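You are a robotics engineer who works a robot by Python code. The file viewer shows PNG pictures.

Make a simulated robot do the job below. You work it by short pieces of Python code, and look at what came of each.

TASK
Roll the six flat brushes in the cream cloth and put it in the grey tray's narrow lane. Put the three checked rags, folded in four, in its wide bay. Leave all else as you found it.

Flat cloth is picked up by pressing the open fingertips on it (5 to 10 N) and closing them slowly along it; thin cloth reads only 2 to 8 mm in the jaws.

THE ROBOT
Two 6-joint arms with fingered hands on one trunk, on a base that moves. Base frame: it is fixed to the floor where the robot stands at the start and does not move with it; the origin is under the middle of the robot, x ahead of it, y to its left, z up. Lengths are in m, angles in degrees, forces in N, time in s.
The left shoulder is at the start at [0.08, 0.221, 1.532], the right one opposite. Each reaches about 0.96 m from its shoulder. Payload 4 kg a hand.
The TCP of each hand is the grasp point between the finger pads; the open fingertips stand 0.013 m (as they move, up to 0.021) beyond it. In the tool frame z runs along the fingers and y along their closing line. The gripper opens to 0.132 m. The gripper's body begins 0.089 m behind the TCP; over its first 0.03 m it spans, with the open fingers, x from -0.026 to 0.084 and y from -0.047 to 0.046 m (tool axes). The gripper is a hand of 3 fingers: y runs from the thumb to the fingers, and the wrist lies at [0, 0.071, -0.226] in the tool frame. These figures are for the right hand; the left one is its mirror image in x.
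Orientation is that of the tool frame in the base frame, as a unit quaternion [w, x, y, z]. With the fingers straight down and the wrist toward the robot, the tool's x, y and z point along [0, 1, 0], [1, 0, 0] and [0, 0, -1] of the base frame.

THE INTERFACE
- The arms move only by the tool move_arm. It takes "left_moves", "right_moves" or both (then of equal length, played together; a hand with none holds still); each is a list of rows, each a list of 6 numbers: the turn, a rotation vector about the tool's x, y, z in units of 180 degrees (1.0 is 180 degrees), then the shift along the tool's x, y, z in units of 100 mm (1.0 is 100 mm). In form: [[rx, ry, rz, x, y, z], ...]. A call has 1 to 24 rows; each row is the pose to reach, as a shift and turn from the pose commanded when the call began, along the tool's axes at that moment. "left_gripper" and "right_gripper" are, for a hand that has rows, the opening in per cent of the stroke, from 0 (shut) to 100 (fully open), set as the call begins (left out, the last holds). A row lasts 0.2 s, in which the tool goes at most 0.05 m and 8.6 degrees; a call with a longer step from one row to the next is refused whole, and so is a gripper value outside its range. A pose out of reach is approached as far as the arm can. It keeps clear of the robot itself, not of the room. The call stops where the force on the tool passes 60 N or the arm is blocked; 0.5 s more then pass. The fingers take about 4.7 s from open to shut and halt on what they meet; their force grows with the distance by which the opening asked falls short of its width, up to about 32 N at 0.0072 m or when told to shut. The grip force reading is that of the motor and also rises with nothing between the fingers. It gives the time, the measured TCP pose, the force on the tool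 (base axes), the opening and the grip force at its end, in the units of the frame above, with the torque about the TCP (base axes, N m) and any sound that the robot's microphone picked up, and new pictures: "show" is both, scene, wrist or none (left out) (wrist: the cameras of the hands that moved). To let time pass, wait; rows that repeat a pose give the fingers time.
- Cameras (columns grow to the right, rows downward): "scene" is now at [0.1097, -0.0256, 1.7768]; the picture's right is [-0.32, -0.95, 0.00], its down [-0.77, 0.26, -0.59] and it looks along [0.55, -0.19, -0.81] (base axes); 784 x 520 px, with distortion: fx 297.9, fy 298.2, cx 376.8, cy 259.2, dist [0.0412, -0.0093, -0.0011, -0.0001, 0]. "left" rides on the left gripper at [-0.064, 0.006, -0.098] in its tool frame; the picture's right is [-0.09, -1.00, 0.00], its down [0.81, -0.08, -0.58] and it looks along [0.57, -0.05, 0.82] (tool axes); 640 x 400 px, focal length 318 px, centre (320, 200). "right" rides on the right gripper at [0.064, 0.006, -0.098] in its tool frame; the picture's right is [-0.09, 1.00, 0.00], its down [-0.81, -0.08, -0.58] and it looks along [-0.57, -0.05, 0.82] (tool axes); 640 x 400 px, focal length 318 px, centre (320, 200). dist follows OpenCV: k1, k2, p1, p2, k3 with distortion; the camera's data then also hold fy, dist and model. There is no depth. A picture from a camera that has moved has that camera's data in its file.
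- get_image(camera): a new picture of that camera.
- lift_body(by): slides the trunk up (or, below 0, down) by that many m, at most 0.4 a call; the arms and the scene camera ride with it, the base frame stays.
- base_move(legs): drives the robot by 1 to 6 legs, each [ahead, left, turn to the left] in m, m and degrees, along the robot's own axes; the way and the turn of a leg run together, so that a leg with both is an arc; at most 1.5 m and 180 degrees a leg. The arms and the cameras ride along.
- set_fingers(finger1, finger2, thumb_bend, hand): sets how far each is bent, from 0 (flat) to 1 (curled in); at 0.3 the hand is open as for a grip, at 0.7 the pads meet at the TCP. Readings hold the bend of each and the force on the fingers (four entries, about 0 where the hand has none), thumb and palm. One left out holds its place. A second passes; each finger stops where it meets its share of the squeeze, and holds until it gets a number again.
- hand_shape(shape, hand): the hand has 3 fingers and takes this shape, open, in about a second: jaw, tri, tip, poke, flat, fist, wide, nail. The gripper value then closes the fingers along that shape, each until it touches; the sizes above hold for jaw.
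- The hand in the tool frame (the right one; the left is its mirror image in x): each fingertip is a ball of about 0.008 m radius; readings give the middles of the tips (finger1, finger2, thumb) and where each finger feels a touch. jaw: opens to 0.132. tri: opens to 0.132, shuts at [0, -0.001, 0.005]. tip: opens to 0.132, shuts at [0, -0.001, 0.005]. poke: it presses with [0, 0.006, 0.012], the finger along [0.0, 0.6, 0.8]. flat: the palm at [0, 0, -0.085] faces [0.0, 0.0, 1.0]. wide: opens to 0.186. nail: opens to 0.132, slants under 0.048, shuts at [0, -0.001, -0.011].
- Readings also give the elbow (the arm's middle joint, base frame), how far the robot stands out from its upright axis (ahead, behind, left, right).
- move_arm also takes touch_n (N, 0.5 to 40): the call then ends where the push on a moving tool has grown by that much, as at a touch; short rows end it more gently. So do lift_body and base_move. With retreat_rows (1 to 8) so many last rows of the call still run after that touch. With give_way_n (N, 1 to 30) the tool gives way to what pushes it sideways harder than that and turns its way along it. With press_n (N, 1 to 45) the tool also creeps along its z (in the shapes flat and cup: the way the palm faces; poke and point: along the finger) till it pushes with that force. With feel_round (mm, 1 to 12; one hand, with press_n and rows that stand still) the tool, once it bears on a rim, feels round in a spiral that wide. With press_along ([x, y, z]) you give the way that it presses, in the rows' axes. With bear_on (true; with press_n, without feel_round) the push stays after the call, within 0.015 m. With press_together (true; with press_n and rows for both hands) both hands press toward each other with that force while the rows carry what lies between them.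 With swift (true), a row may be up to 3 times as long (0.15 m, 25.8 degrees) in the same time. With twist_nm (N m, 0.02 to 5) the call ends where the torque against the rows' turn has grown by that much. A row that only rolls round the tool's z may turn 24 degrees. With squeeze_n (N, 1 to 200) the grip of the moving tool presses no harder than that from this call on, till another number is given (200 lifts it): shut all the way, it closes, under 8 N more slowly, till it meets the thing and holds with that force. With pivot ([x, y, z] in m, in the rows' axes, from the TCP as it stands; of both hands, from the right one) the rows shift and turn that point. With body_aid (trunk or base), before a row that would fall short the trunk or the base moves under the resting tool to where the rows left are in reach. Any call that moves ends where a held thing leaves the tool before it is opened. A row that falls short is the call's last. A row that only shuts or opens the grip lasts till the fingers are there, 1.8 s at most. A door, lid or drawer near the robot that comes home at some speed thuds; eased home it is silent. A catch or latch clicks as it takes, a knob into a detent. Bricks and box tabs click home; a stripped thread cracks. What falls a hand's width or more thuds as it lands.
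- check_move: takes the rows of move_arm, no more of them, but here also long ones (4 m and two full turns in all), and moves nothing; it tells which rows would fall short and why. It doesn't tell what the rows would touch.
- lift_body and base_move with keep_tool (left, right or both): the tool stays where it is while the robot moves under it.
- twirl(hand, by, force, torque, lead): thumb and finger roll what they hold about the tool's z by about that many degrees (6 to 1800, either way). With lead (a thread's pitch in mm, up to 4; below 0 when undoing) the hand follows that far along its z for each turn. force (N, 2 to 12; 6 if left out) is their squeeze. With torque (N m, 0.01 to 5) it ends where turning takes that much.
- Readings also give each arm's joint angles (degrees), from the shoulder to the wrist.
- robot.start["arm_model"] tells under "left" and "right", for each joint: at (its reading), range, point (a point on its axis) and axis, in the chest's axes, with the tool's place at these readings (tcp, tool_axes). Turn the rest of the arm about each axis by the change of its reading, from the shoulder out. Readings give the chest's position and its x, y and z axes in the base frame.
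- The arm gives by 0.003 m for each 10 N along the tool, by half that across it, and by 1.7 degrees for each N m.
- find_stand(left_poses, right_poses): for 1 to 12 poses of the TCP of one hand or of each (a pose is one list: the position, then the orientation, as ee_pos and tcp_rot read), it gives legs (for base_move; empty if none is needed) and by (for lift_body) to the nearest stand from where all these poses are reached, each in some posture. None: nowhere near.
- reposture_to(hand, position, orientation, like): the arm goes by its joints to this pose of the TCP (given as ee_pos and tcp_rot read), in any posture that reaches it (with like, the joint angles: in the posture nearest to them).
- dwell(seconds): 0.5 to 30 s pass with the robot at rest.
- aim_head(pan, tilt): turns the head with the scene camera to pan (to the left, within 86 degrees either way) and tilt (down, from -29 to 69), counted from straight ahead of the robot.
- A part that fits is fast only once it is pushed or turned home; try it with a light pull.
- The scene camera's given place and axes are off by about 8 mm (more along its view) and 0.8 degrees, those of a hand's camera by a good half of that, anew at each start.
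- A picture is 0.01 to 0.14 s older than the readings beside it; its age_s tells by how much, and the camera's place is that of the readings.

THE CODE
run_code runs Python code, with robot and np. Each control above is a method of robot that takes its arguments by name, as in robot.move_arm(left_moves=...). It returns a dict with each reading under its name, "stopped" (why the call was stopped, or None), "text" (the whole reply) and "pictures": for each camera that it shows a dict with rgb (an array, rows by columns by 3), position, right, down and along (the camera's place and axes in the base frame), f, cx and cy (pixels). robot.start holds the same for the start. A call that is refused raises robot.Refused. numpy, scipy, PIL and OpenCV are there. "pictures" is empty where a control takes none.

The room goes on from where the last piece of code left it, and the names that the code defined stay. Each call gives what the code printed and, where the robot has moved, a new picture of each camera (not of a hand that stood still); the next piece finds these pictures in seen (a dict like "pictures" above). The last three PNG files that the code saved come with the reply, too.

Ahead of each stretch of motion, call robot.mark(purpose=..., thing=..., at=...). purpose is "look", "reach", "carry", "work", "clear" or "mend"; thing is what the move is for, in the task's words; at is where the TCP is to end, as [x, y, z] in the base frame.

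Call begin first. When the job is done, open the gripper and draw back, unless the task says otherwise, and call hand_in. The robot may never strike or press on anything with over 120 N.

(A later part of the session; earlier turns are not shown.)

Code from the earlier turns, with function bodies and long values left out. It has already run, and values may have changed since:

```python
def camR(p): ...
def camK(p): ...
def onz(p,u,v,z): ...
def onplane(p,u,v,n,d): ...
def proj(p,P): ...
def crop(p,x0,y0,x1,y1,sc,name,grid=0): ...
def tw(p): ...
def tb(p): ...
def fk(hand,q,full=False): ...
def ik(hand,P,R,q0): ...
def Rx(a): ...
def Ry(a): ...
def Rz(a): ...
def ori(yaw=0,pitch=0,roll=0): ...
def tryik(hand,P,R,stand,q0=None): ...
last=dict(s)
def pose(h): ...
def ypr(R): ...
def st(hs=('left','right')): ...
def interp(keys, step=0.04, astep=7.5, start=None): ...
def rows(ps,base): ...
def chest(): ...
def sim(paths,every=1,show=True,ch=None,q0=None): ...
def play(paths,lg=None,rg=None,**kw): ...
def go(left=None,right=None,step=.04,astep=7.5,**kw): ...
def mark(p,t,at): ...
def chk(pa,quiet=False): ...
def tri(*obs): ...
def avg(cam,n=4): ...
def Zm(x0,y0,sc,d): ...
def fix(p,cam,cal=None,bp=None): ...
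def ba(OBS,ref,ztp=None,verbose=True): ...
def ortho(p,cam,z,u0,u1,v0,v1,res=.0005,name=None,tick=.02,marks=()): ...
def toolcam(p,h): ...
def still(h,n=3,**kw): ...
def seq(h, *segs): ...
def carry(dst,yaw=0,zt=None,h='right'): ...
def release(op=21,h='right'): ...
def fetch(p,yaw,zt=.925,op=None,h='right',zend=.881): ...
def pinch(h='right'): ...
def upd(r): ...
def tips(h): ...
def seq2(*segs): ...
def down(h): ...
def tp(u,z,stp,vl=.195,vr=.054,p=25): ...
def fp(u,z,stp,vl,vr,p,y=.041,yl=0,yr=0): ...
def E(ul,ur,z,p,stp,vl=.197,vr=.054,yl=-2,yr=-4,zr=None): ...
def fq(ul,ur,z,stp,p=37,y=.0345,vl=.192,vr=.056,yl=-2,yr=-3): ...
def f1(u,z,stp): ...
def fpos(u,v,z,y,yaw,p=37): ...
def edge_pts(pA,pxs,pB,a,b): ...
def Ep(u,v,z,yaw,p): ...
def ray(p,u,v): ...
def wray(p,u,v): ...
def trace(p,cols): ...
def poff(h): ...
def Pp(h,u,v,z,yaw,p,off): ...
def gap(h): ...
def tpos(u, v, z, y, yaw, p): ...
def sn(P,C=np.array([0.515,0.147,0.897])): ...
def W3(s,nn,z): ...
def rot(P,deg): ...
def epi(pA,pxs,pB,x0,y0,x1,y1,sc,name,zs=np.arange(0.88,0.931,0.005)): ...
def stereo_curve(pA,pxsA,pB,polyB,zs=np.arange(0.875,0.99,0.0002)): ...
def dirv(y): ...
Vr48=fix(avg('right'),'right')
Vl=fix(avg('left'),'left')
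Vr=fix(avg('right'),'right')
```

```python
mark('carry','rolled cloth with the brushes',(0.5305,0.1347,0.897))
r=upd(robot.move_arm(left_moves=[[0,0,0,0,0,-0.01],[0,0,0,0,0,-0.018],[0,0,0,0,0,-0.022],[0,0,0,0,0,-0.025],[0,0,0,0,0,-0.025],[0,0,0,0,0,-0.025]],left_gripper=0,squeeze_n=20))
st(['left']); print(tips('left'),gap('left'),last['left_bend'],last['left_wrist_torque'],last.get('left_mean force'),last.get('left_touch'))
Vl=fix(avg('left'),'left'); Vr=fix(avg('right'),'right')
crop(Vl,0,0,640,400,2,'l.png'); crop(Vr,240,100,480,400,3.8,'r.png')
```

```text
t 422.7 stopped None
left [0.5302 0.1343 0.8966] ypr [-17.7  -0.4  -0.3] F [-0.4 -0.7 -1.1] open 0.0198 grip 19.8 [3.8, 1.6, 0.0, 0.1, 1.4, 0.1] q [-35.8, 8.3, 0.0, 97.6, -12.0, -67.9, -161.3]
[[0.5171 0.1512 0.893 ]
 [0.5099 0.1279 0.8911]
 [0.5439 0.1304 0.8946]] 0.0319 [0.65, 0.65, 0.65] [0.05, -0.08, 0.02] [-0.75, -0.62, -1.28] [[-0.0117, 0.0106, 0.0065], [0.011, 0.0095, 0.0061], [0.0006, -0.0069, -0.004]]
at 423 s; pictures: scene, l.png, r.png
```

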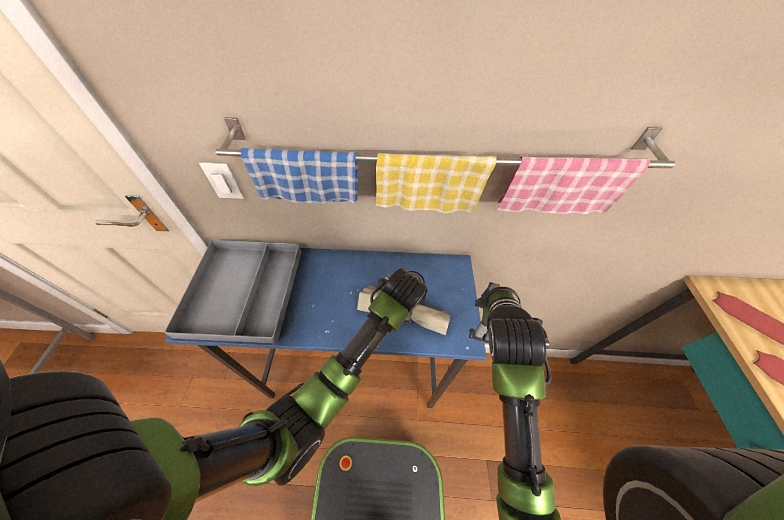

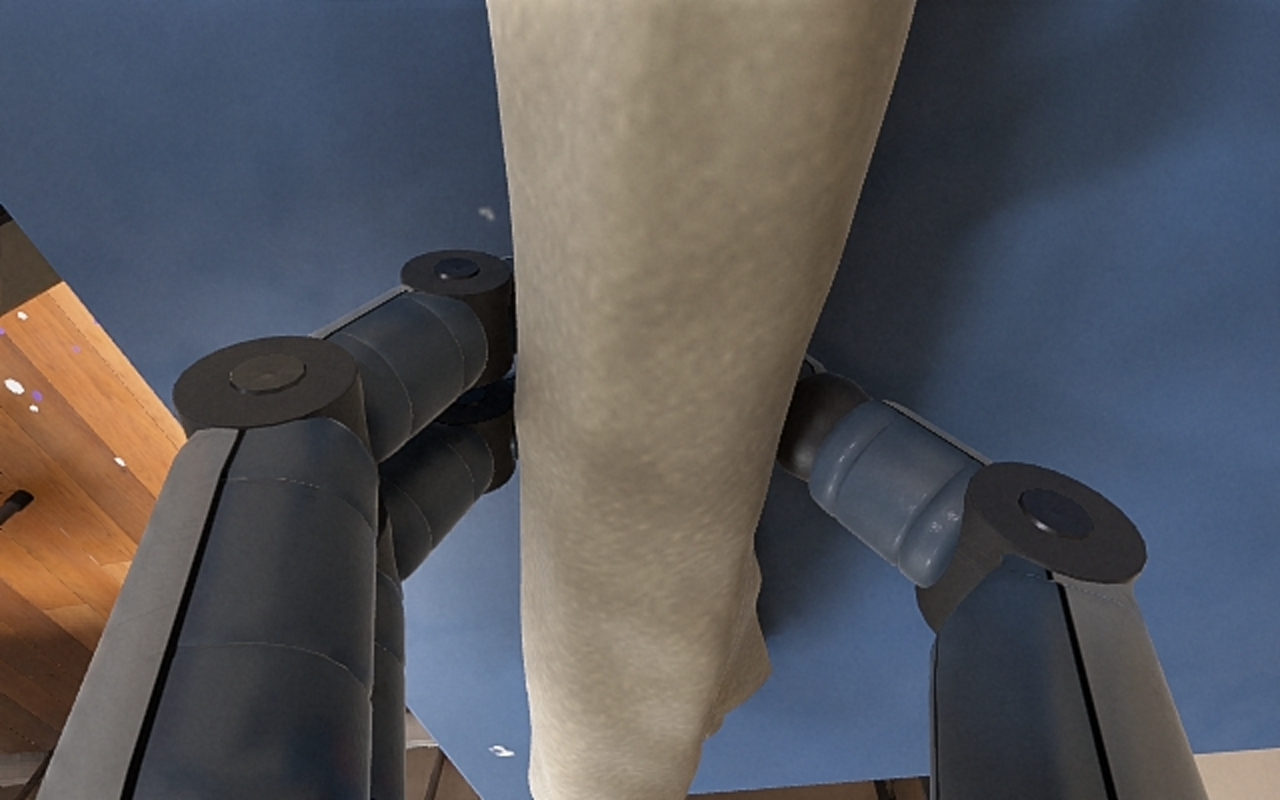

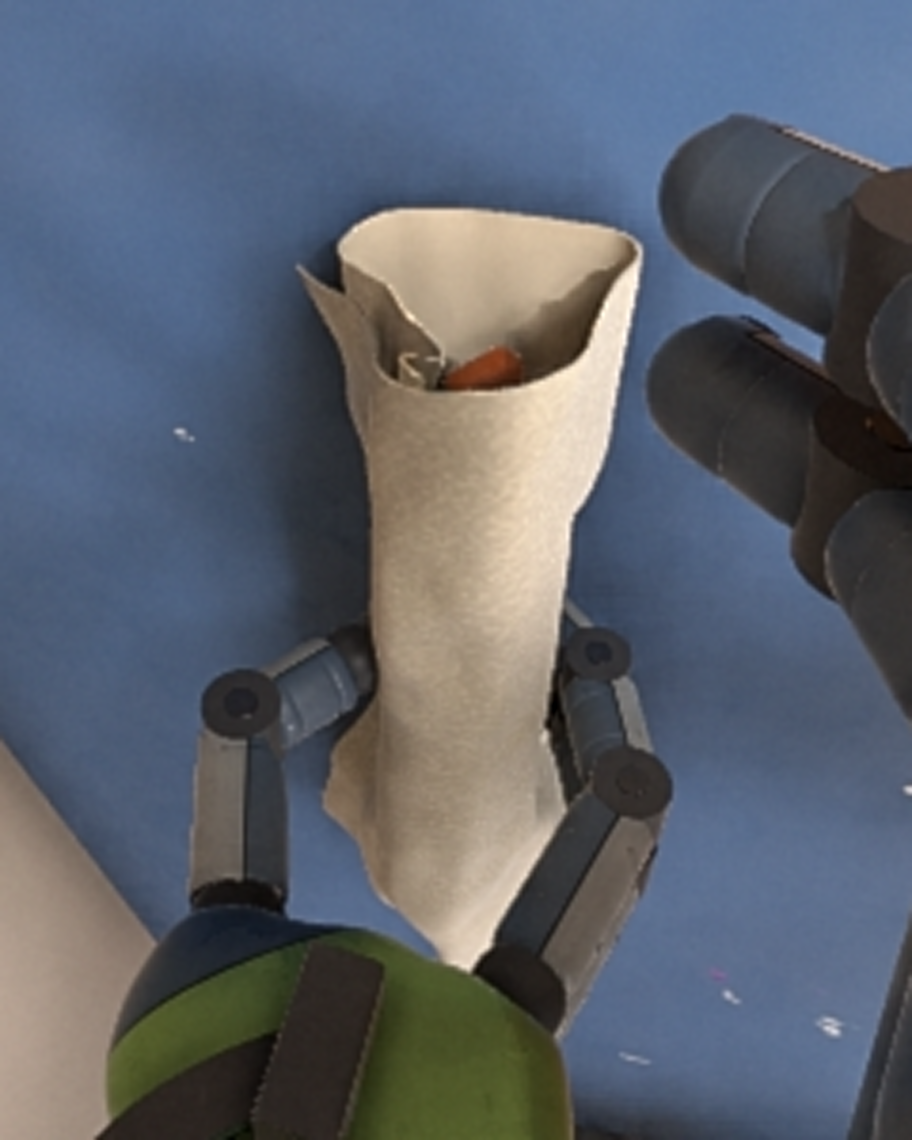

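```python
Vl49,Vr49=Vl,Vr
mark('carry','rolled cloth with the brushes',(0.5305,0.1347,0.917))
r=upd(robot.move_arm(left_moves=[[0,0,0,0,0,-0.03],[0,0,0,0,0,-0.08],[0,0,0,0,0,-0.14],[0,0,0,0,0,-0.20],[0,0,0,0,0,-0.20],[0,0,0,0,0,-0.20]]))
st(['left']); print(tips('left'),gap('left'),last['left_bend'],last['left_wrist_torque'],last.get('left_mean force'),last.get('left_touch'))
Vl=fix(avg('left'),'left'); Vr=fix(avg('right'),'right'); S=fix(avg('scene'),'scene')
crop(Vl,0,0,640,400,2,'l.png'); crop(Vr,240,100,480,400,3.8,'r.png'); crop(S,330,250,490,370,7,'s.png')
```

```text
t 424.1 stopped None
left [0.53   0.1343 0.9175] ypr [-17.8  -0.4  -0.2] F [ 0.2 -0.8 -2.1] open 0.0198 grip 20.4 [3.8, 1.5, 0.1, 0.1, 1.4, 0.0] q [-35.8, 8.8, 0.0, 100.4, -11.7, -71.1, -162.0]
[[0.517  0.1513 0.9139]
 [0.5098 0.128  0.912 ]
 [0.5438 0.1304 0.9155]] 0.0319 [0.65, 0.65, 0.65] [0.1, -0.02, 0.01] [-0.32, -0.41, -2.02] [[-0.0126, 0.0109, 0.0059], [0.0103, 0.0091, 0.006], [-0.0001, -0.0069, -0.0037]]
at 424 s; pictures: scene, left, l.png, r.png, s.png
```

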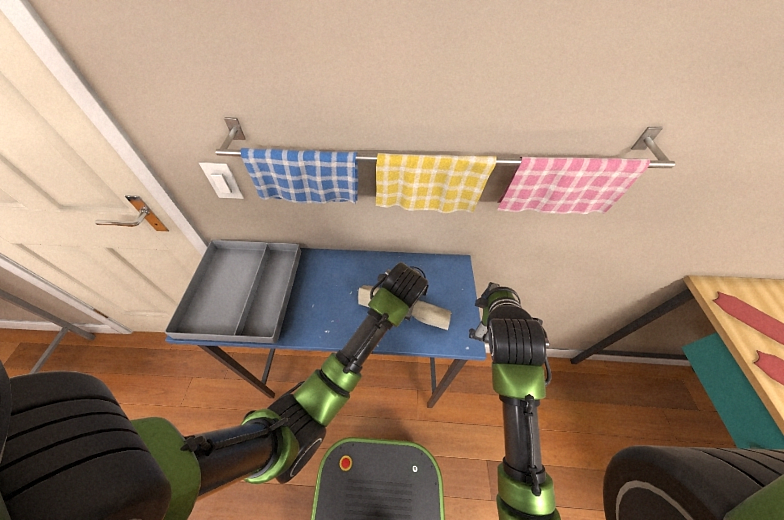

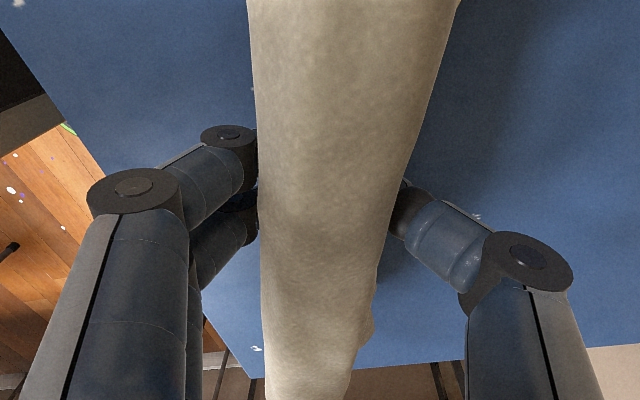

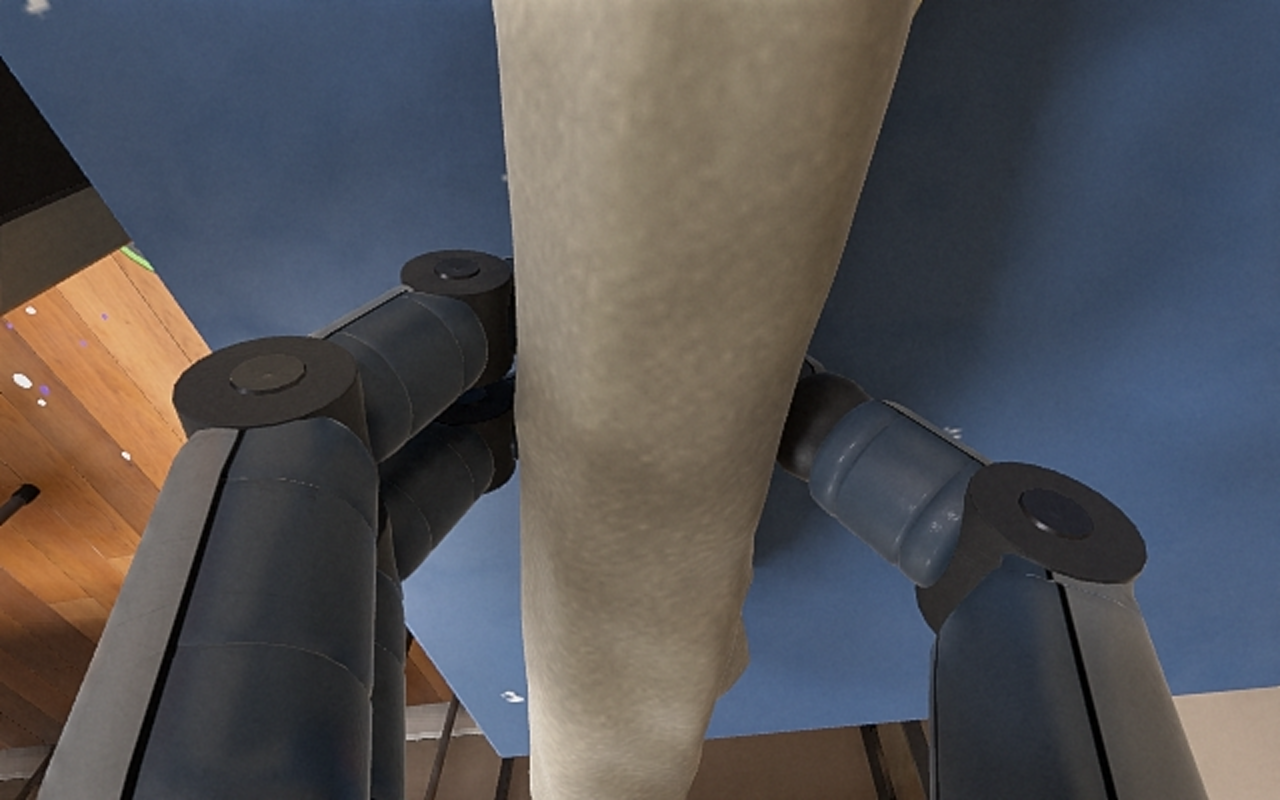

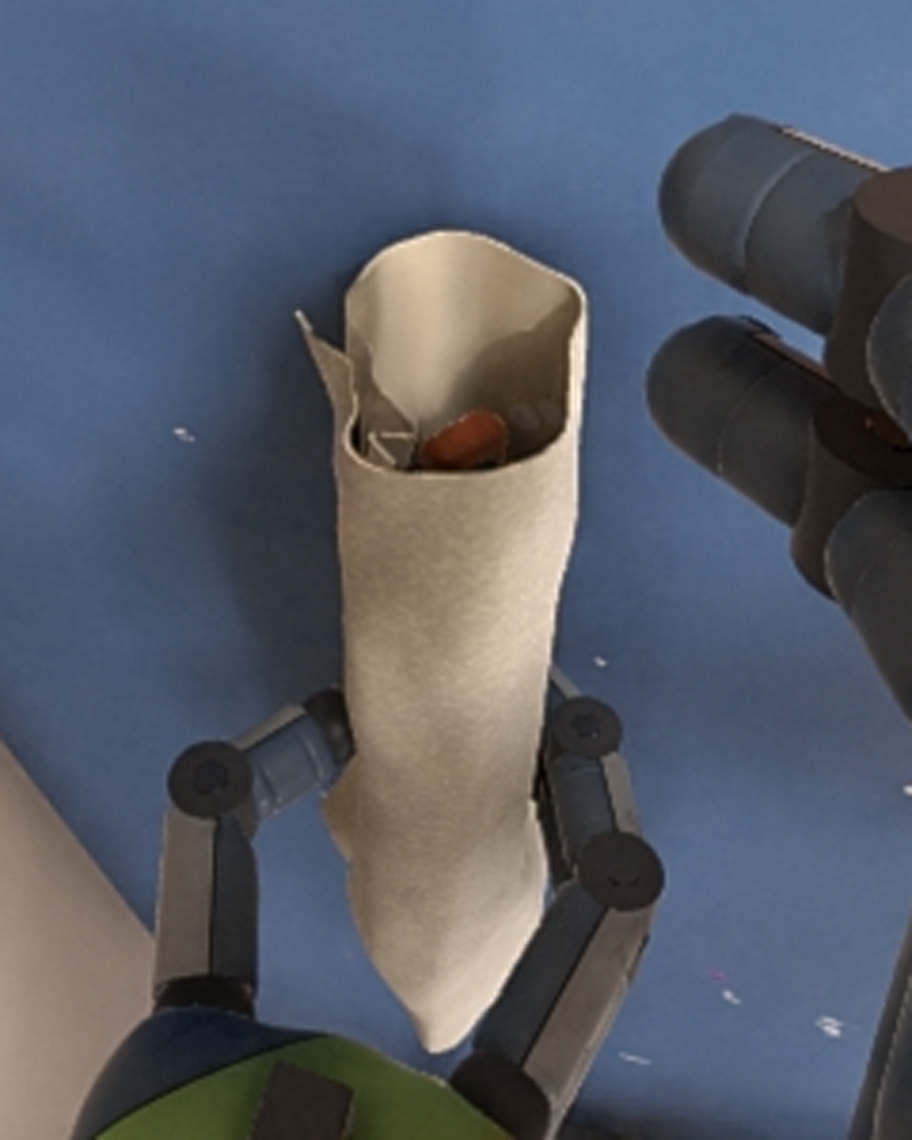

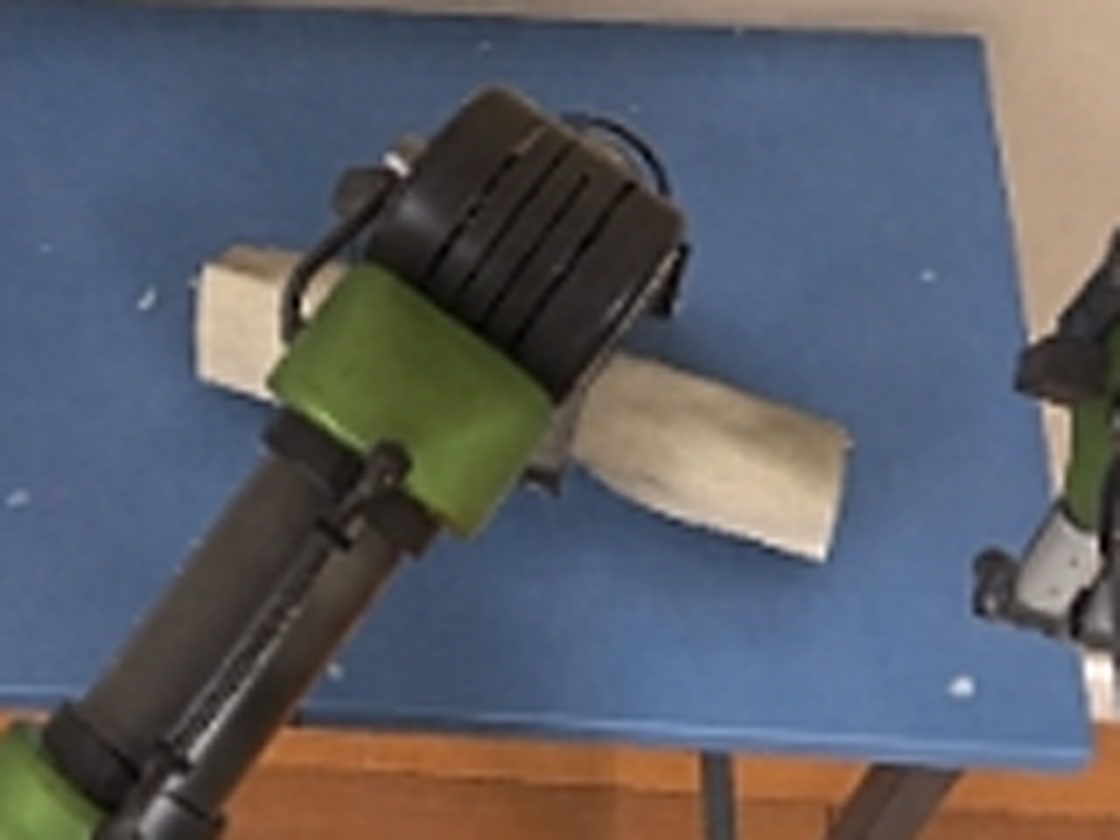

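```python
Vl50,Vr50,S50=Vl,Vr,S
Vr8=fix(avg('right',8),'right')
crop(Vr8,305,150,405,240,11,'r.png',grid=10)
crop(Vr48,305,145,420,215,9,'r0.png',grid=10)
print(tw(Vr8['position']))
```

```text
[ 0.4221 -0.1071  1.0927]
at 424 s; pictures: r.png, r0.png
```

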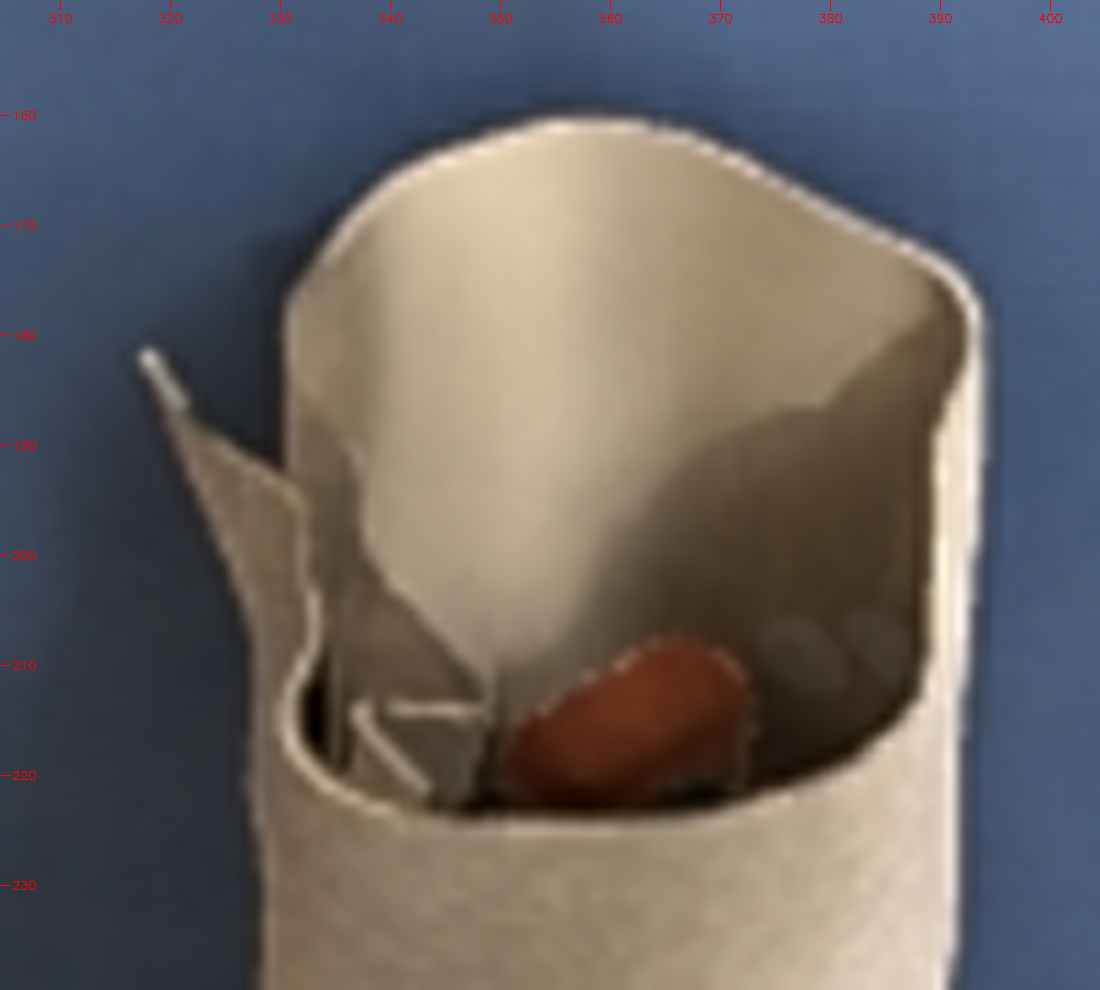

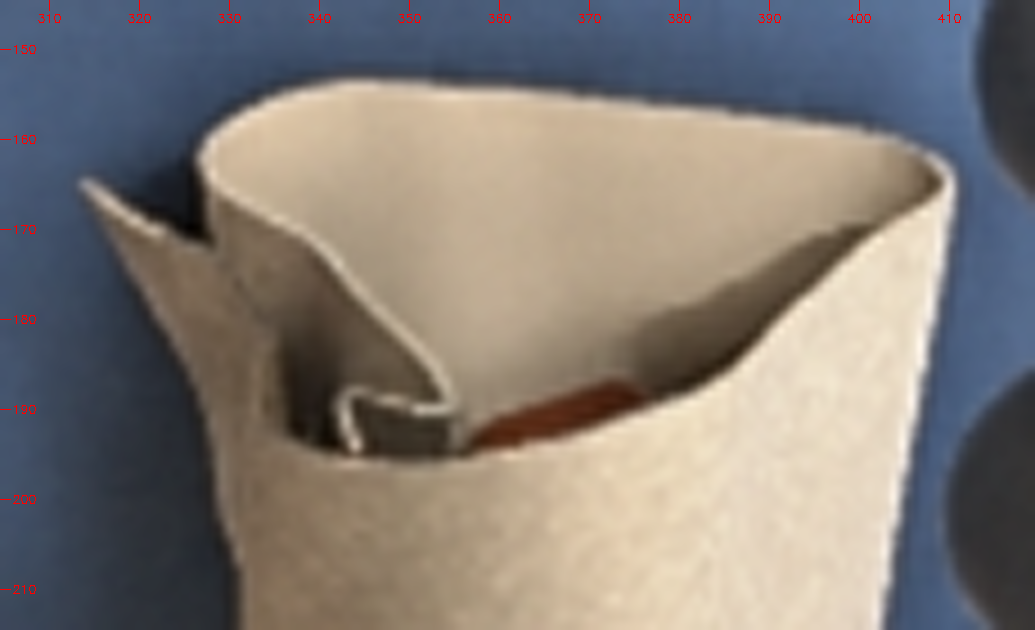

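```python
mark('mend','rolled cloth with the brushes',(0.535,0.16,0.8965))
pa=seq('left',(*Ep(0.520,0.150,0.920,-10,-0.4),0.010),(*Ep(0.518,0.160,0.918,-5,-0.4),0.008),(*Ep(0.535,0.160,0.8975,-5,-0.4),0.006))
chk(pa)
r=play(pa)
st(['left']); print(tips('left'))
Vr=fix(avg('right'),'right'); crop(Vr,240,100,480,400,3.8,'r0.png')
mark('clear','rolled cloth with the brushes',(0.543,0.16,0.90))
pa=seq('left',(*Ep(0.543,0.159,0.899,-5,0),0.003))
r=play(pa,lg=60,squeeze_n=200)
st(['left']); print(tips('left'))
Vl=fix(avg('left'),'left'); Vr=fix(avg('right'),'right'); S=fix(avg('scene'),'scene')
crop(Vl,0,0,640,400,2,'l.png'); crop(Vr,240,100,480,400,3.8,'r.png')
```

```text
every row is in reach
left fingertips at the last pose, as now bent (base frame): [[0.548, -0.011, 0.898], [0.538, -0.033, 0.897], [0.571, -0.035, 0.9]]
t 426.5 stopped None
left [0.535  0.1606 0.9018] ypr [-5.1 -0.7  0.1] F [-0.9 -0.8 -1.4] open 0.0198 grip 20.0 [3.8, 1.4, 0.1, 0.0, 1.3, 0.0] q [-34.5, 7.9, 0.0, 99.0, -19.0, -72.3, -150.6]
[[0.5202 0.1743 0.8985]
 [0.5166 0.15   0.8963]
 [0.5492 0.1599 0.8997]]
t 427.8 stopped None
left [0.5435 0.1587 0.9042] ypr [-5.1  0.2 -0.3] F [-1.1 -0.9 -0.4] open 0.0787 grip 0.1 [0.1, 0.0, 0.0, 0.0, 0.1, 0.0] q [-34.2, 8.6, 0.0, 98.3, -19.0, -71.3, -150.7]
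[[0.4966 0.1746 0.8992]
 [0.494  0.1515 0.8991]
 [0.5921 0.1545 0.9003]]
at 428 s; pictures: scene, left, r0.png, l.png, r.png
```

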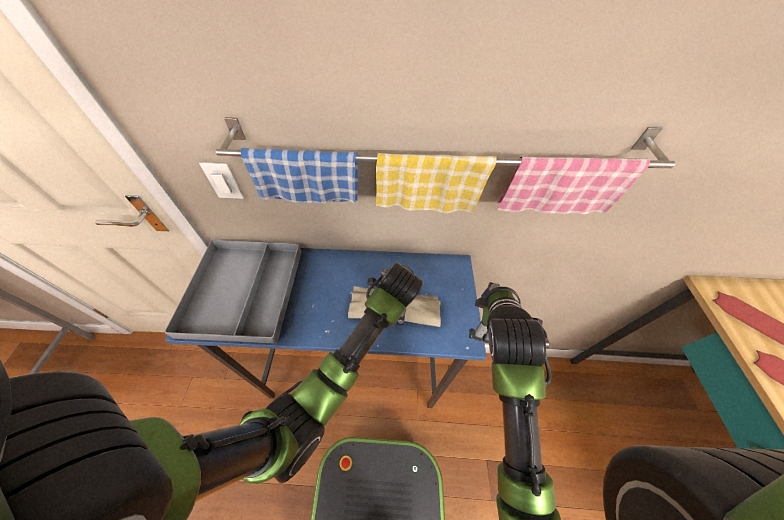

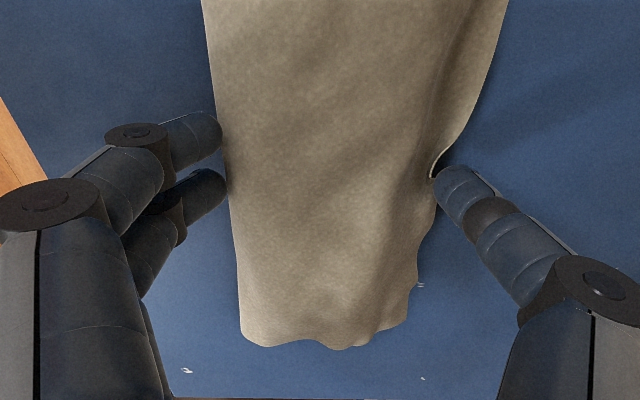

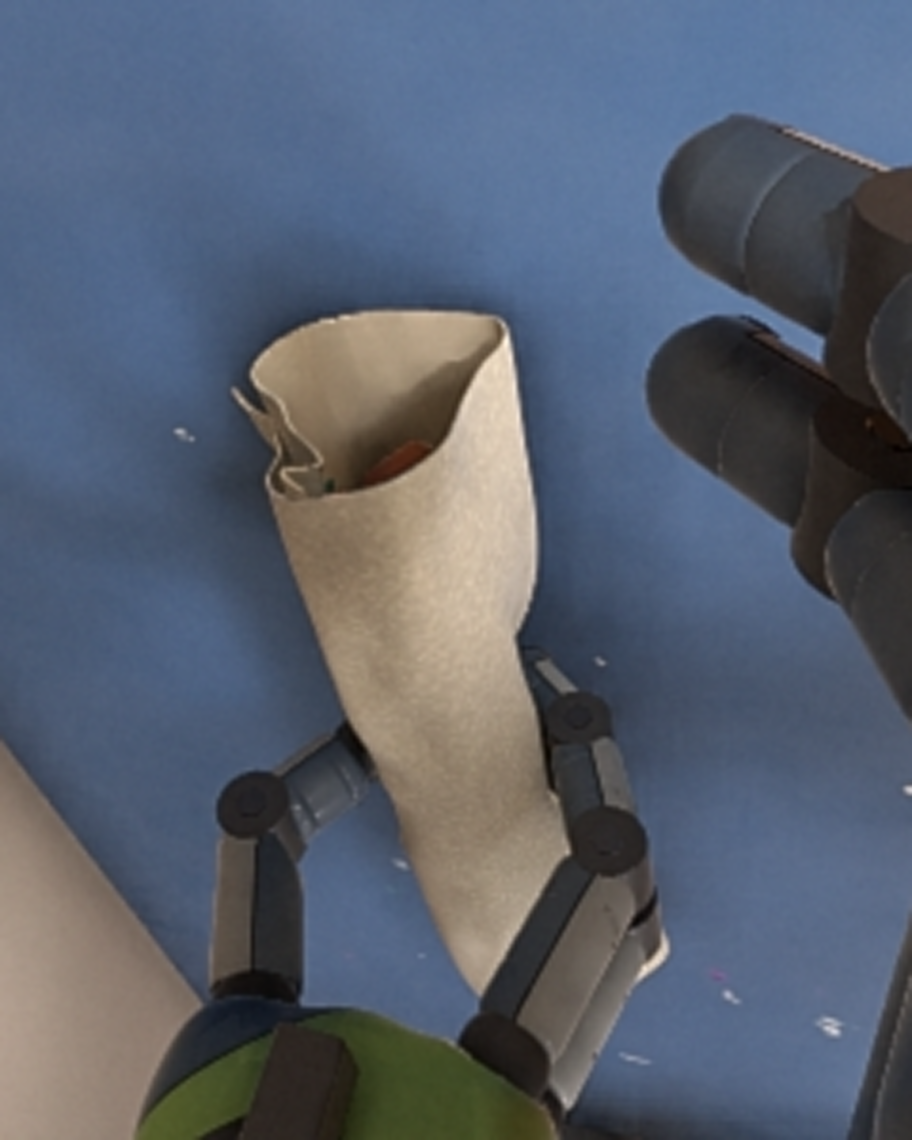

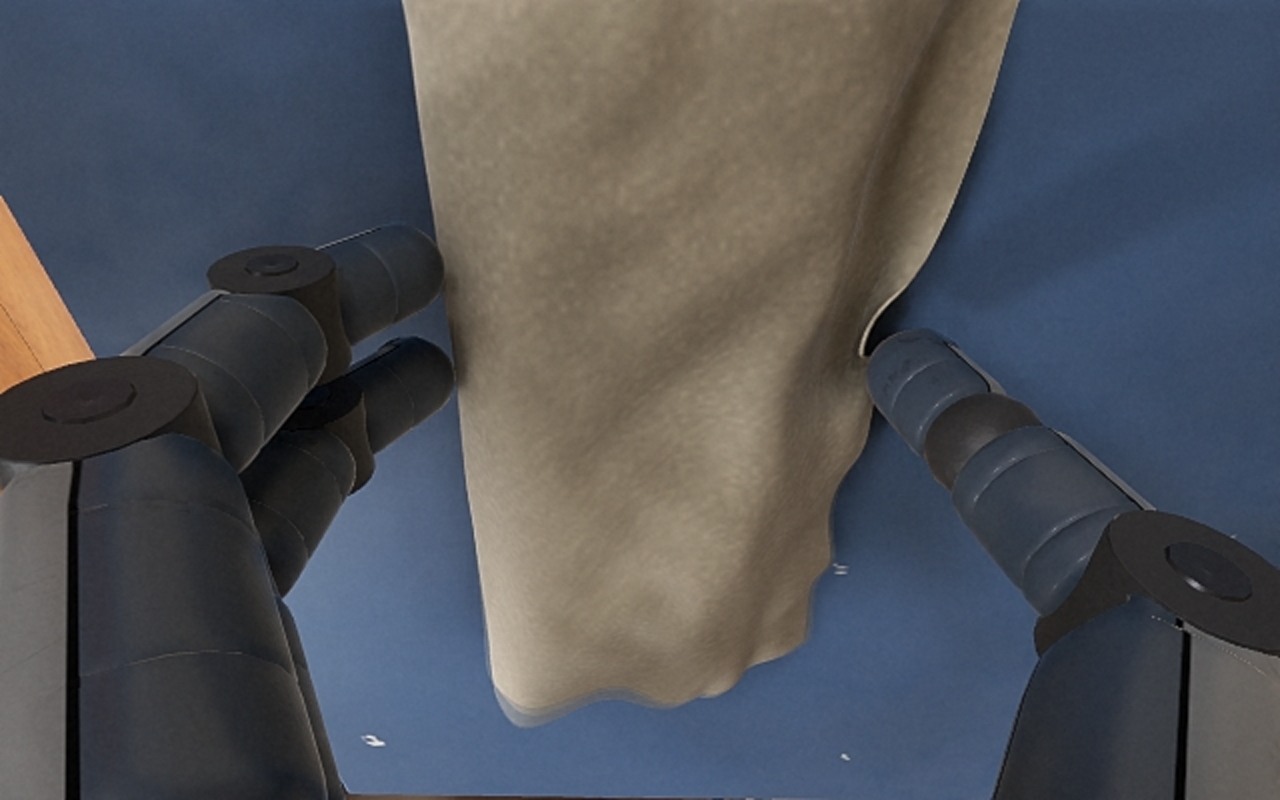

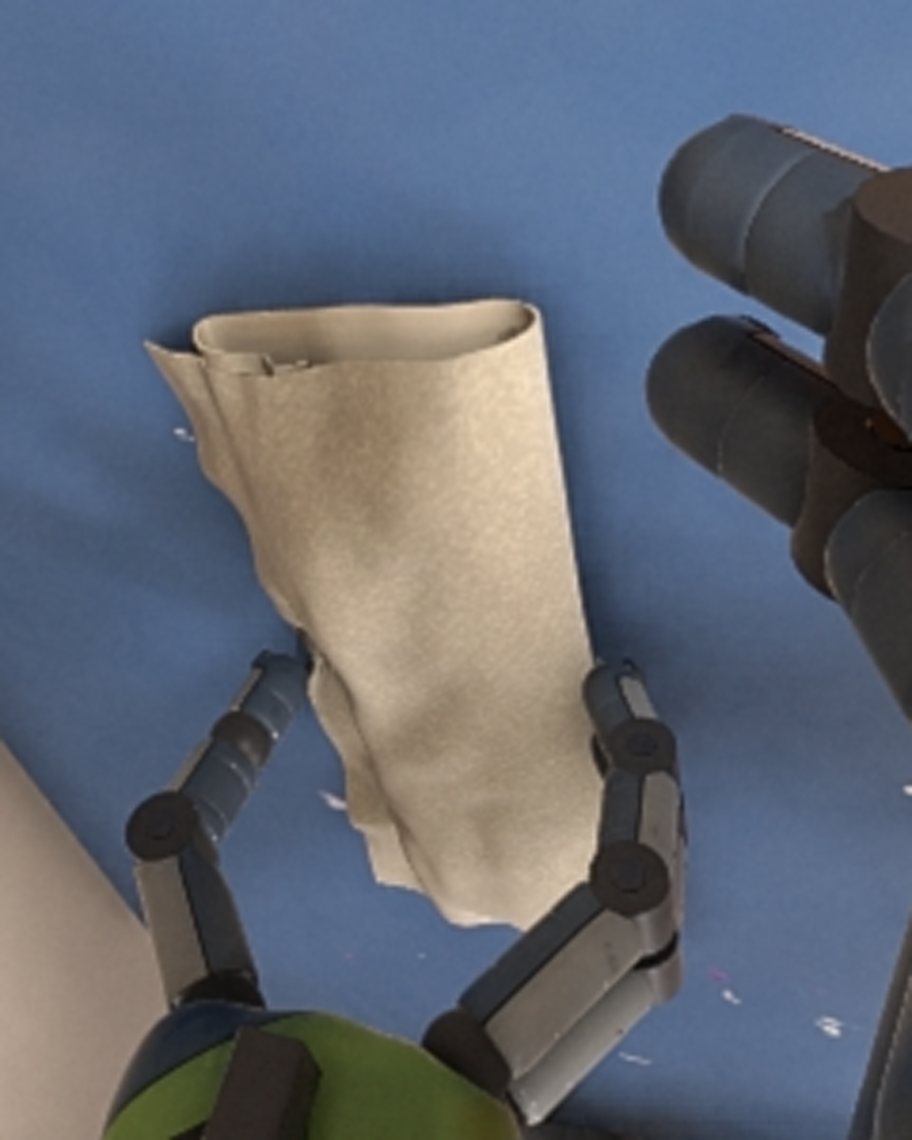

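```python
mark('mend','cream cloth',(0.575,0.27,0.95))
pa=seq('left',(*Ep(0.544,0.159,0.905,-5,0),0.006),(*Ep(0.545,0.16,0.94,-5,0),0.02))
r=play(pa,lg=78)
pa=seq2((Ep(0.565,0.262,0.955,-5,0),Ep(0.548,0.052,0.955,-5,0),0.035))
chk(pa)
r=play(pa,lg=40,rg=40)
st()
Vl=fix(avg('left'),'left'); Vr=fix(avg('right'),'right'); S=fix(avg('scene'),'scene')
crop(Vl,0,0,640,400,2,'l.png'); crop(Vr,0,0,640,400,2,'r.png'); ortho(S,None,0.895,0.44,0.68,0.0,0.32,0.0003,'os.png',0.02)
```

```text
every row is in reach
left fingertips at the last pose, as now bent (base frame): [[0.572, 0.092, 0.955], [0.562, 0.07, 0.955], [0.676, 0.03, 0.956]]
right fingertips at the last pose, as now bent (base frame): [[0.487, -0.127, 0.955], [0.497, -0.105, 0.955], [0.576, -0.155, 0.956]]
t 431.7 stopped None
left [0.5665 0.2623 0.9597] ypr [-5.1 -0.1  0.2] F [-0.1 -0.6 -0.4] open 0.0525 grip 0.1 [0.0, 0.1, 0.0, 0.1, 0.1, 0.1] q [-20.4, 7.2, 0.0, 109.9, -10.0, -78.2, -166.4]
right [0.5474 0.0522 0.9604] ypr [-5.1  0.3 -0. ] F [-0.5 -0.4 -0.4] open 0.0528 grip 0.1 [0.1, 0.0, 0.1, 0.1, 0.0, 0.0] q [-14.2, 2.1, 0.0, 116.1, -12.7, -79.6, -162.7]
at 432 s; pictures: scene, right, left, l.png, r.png, os.png
```

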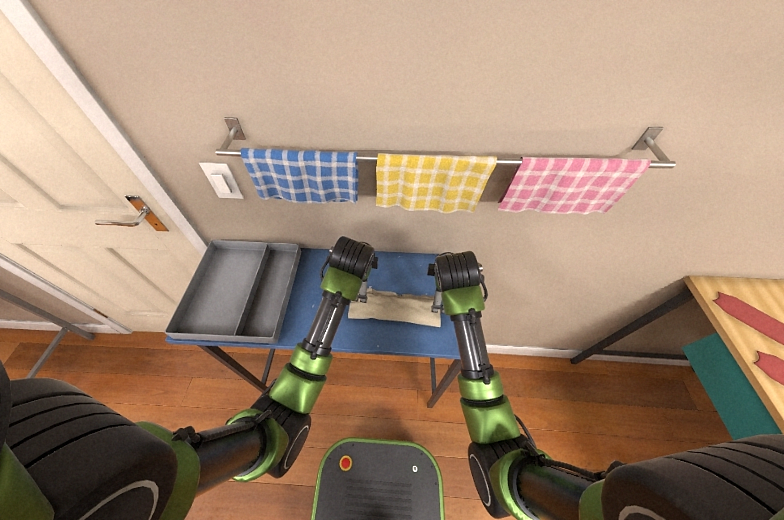

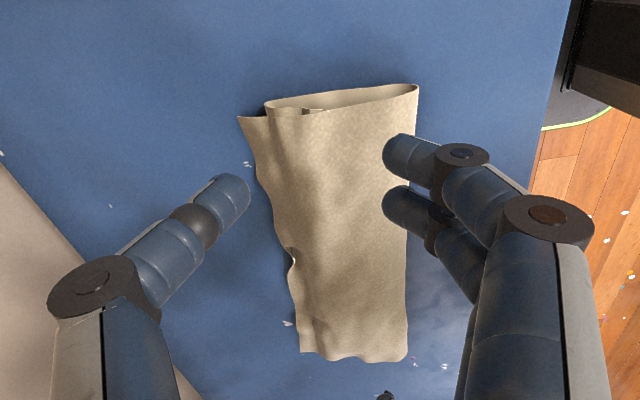

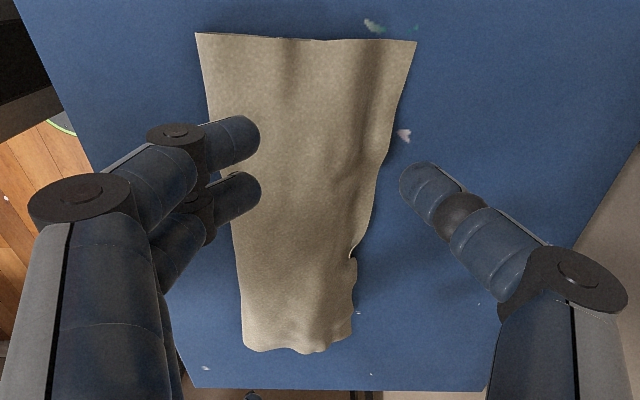

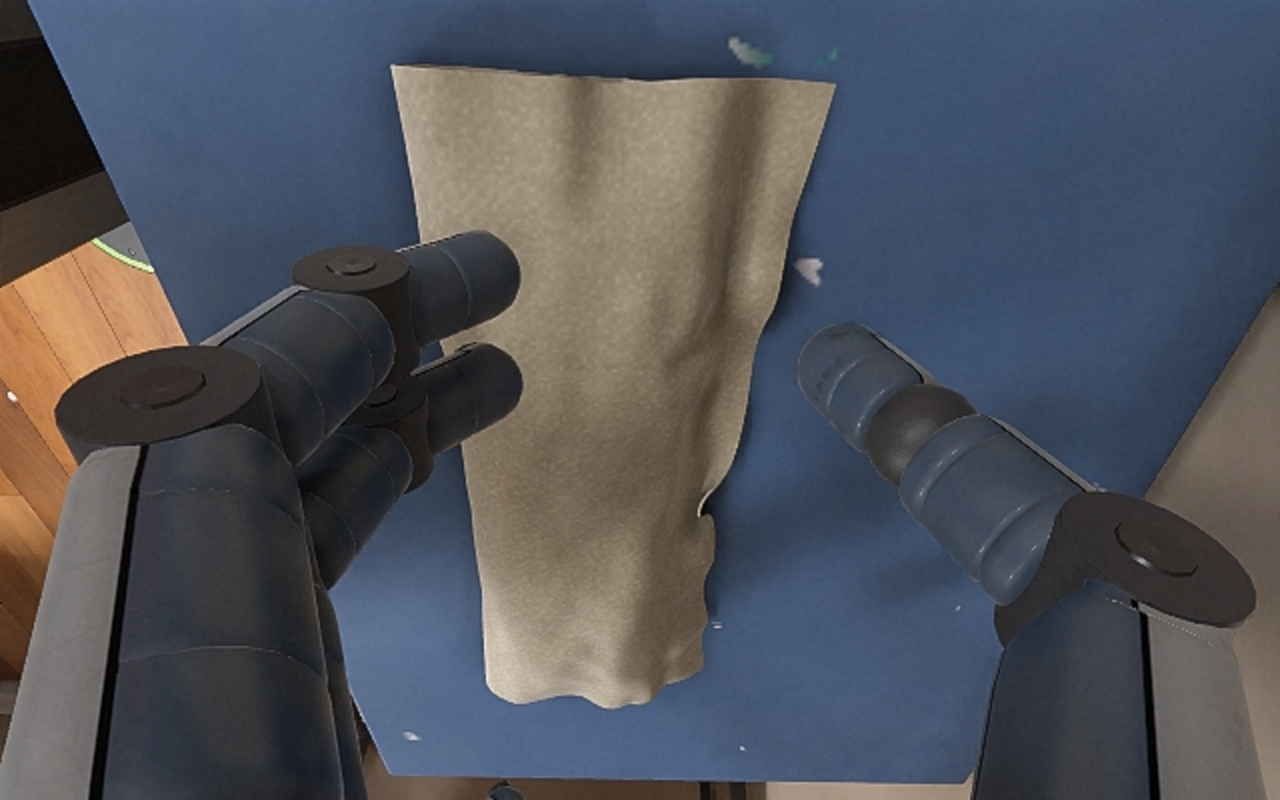

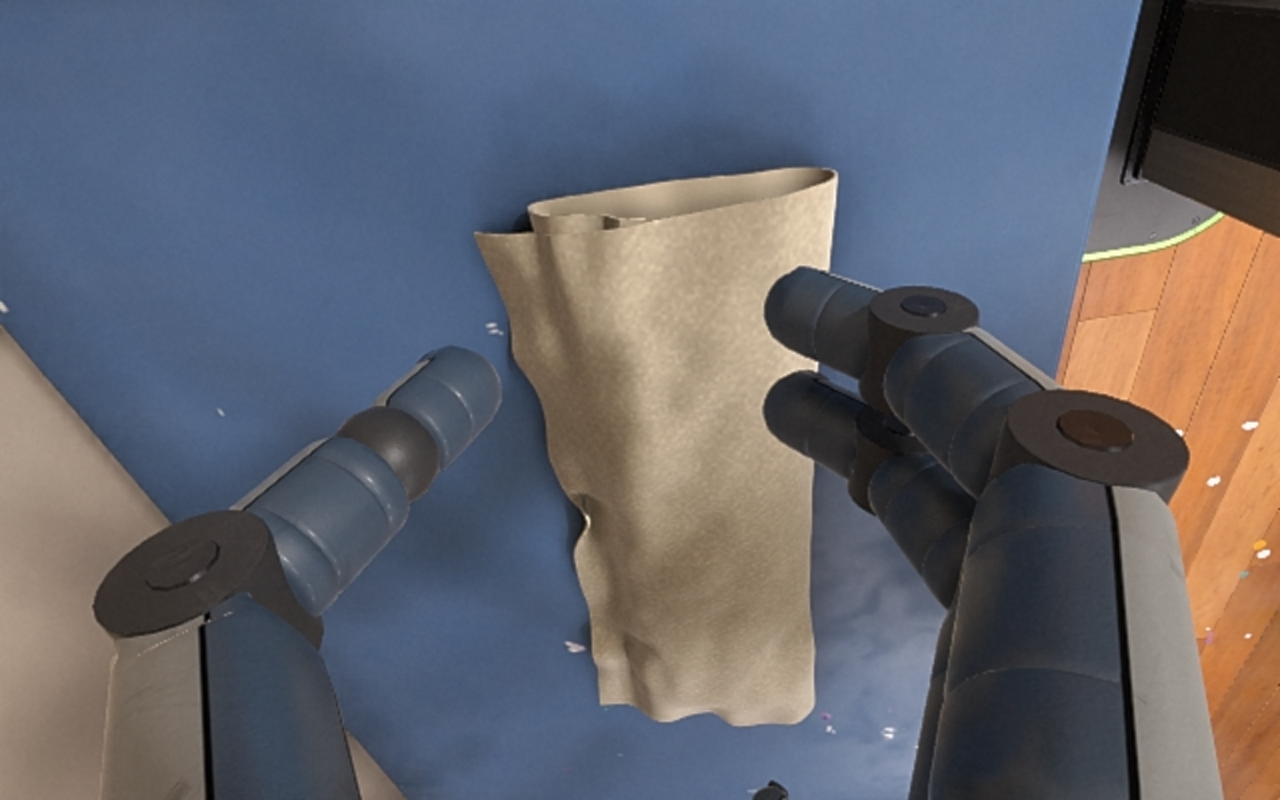

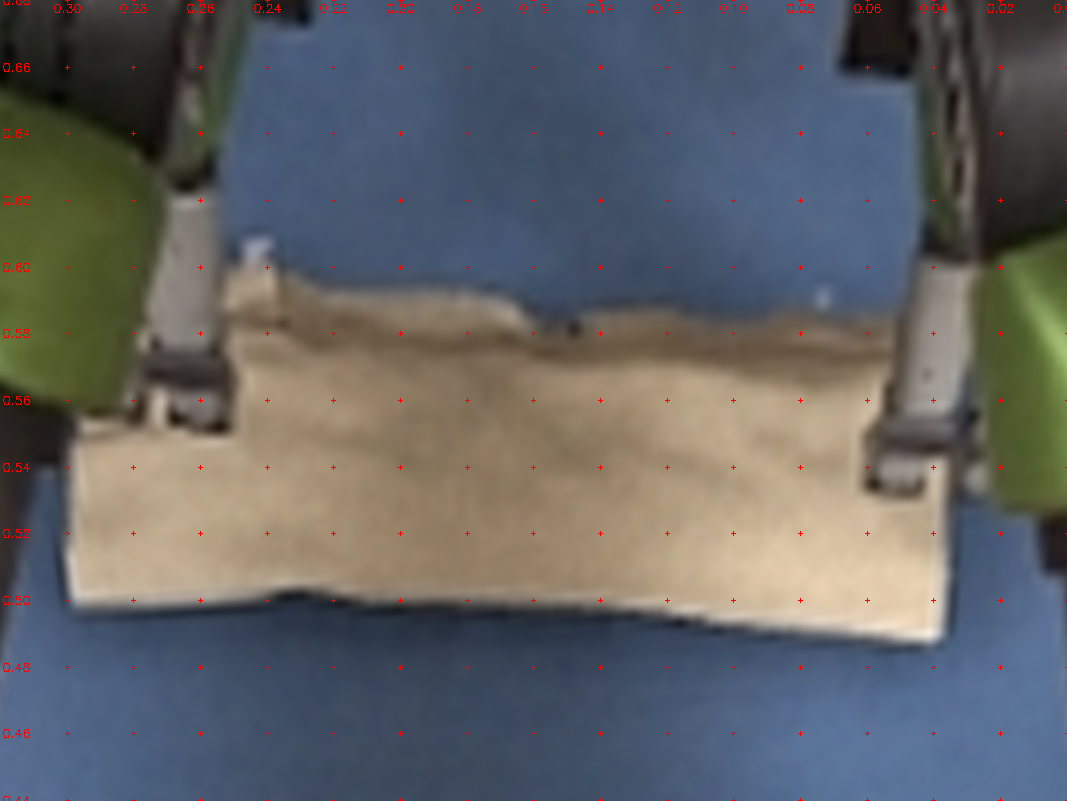

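```python
Vl51,Vr51,S51=Vl,Vr,S
ortho(Vr,None,0.89,0.46,0.64,0.0,0.32,0.0003,'or.png',0.02)
ortho(Vl,None,0.89,0.46,0.64,0.0,0.32,0.0003,'ol.png',0.02)
crop(Vr,225,70,430,160,6,'r.png',grid=20)
print('tail corner R',tri((Vl,351,336),(Vr,238,116)))
print('tail corner L',tri((Vl,417,42),(Vr,300,351)))
print('near fold L',tri((Vl,196,33),(Vr,406,357)))
print('near fold R',tri((Vl,244,344),(Vr,418,87)))
print('tail dent',tri((Vl,350,257),(Vr,295,260)))
```

```text
tail corner R (array([0.593 , 0.0388, 0.8854]), [0.7, 1.2])
tail corner L (array([0.6106, 0.2944, 0.8815]), [0.2, 0.1])
near fold L (array([0.5039, 0.299 , 0.896 ]), [1.3, 0.6])
near fold R (array([0.4925, 0.0372, 0.8948]), [0.2, 0.3])
tail dent (array([0.5842, 0.1516, 0.8924]), [0.9, 0.9])
at 432 s; pictures: or.png, ol.png, r.png
```

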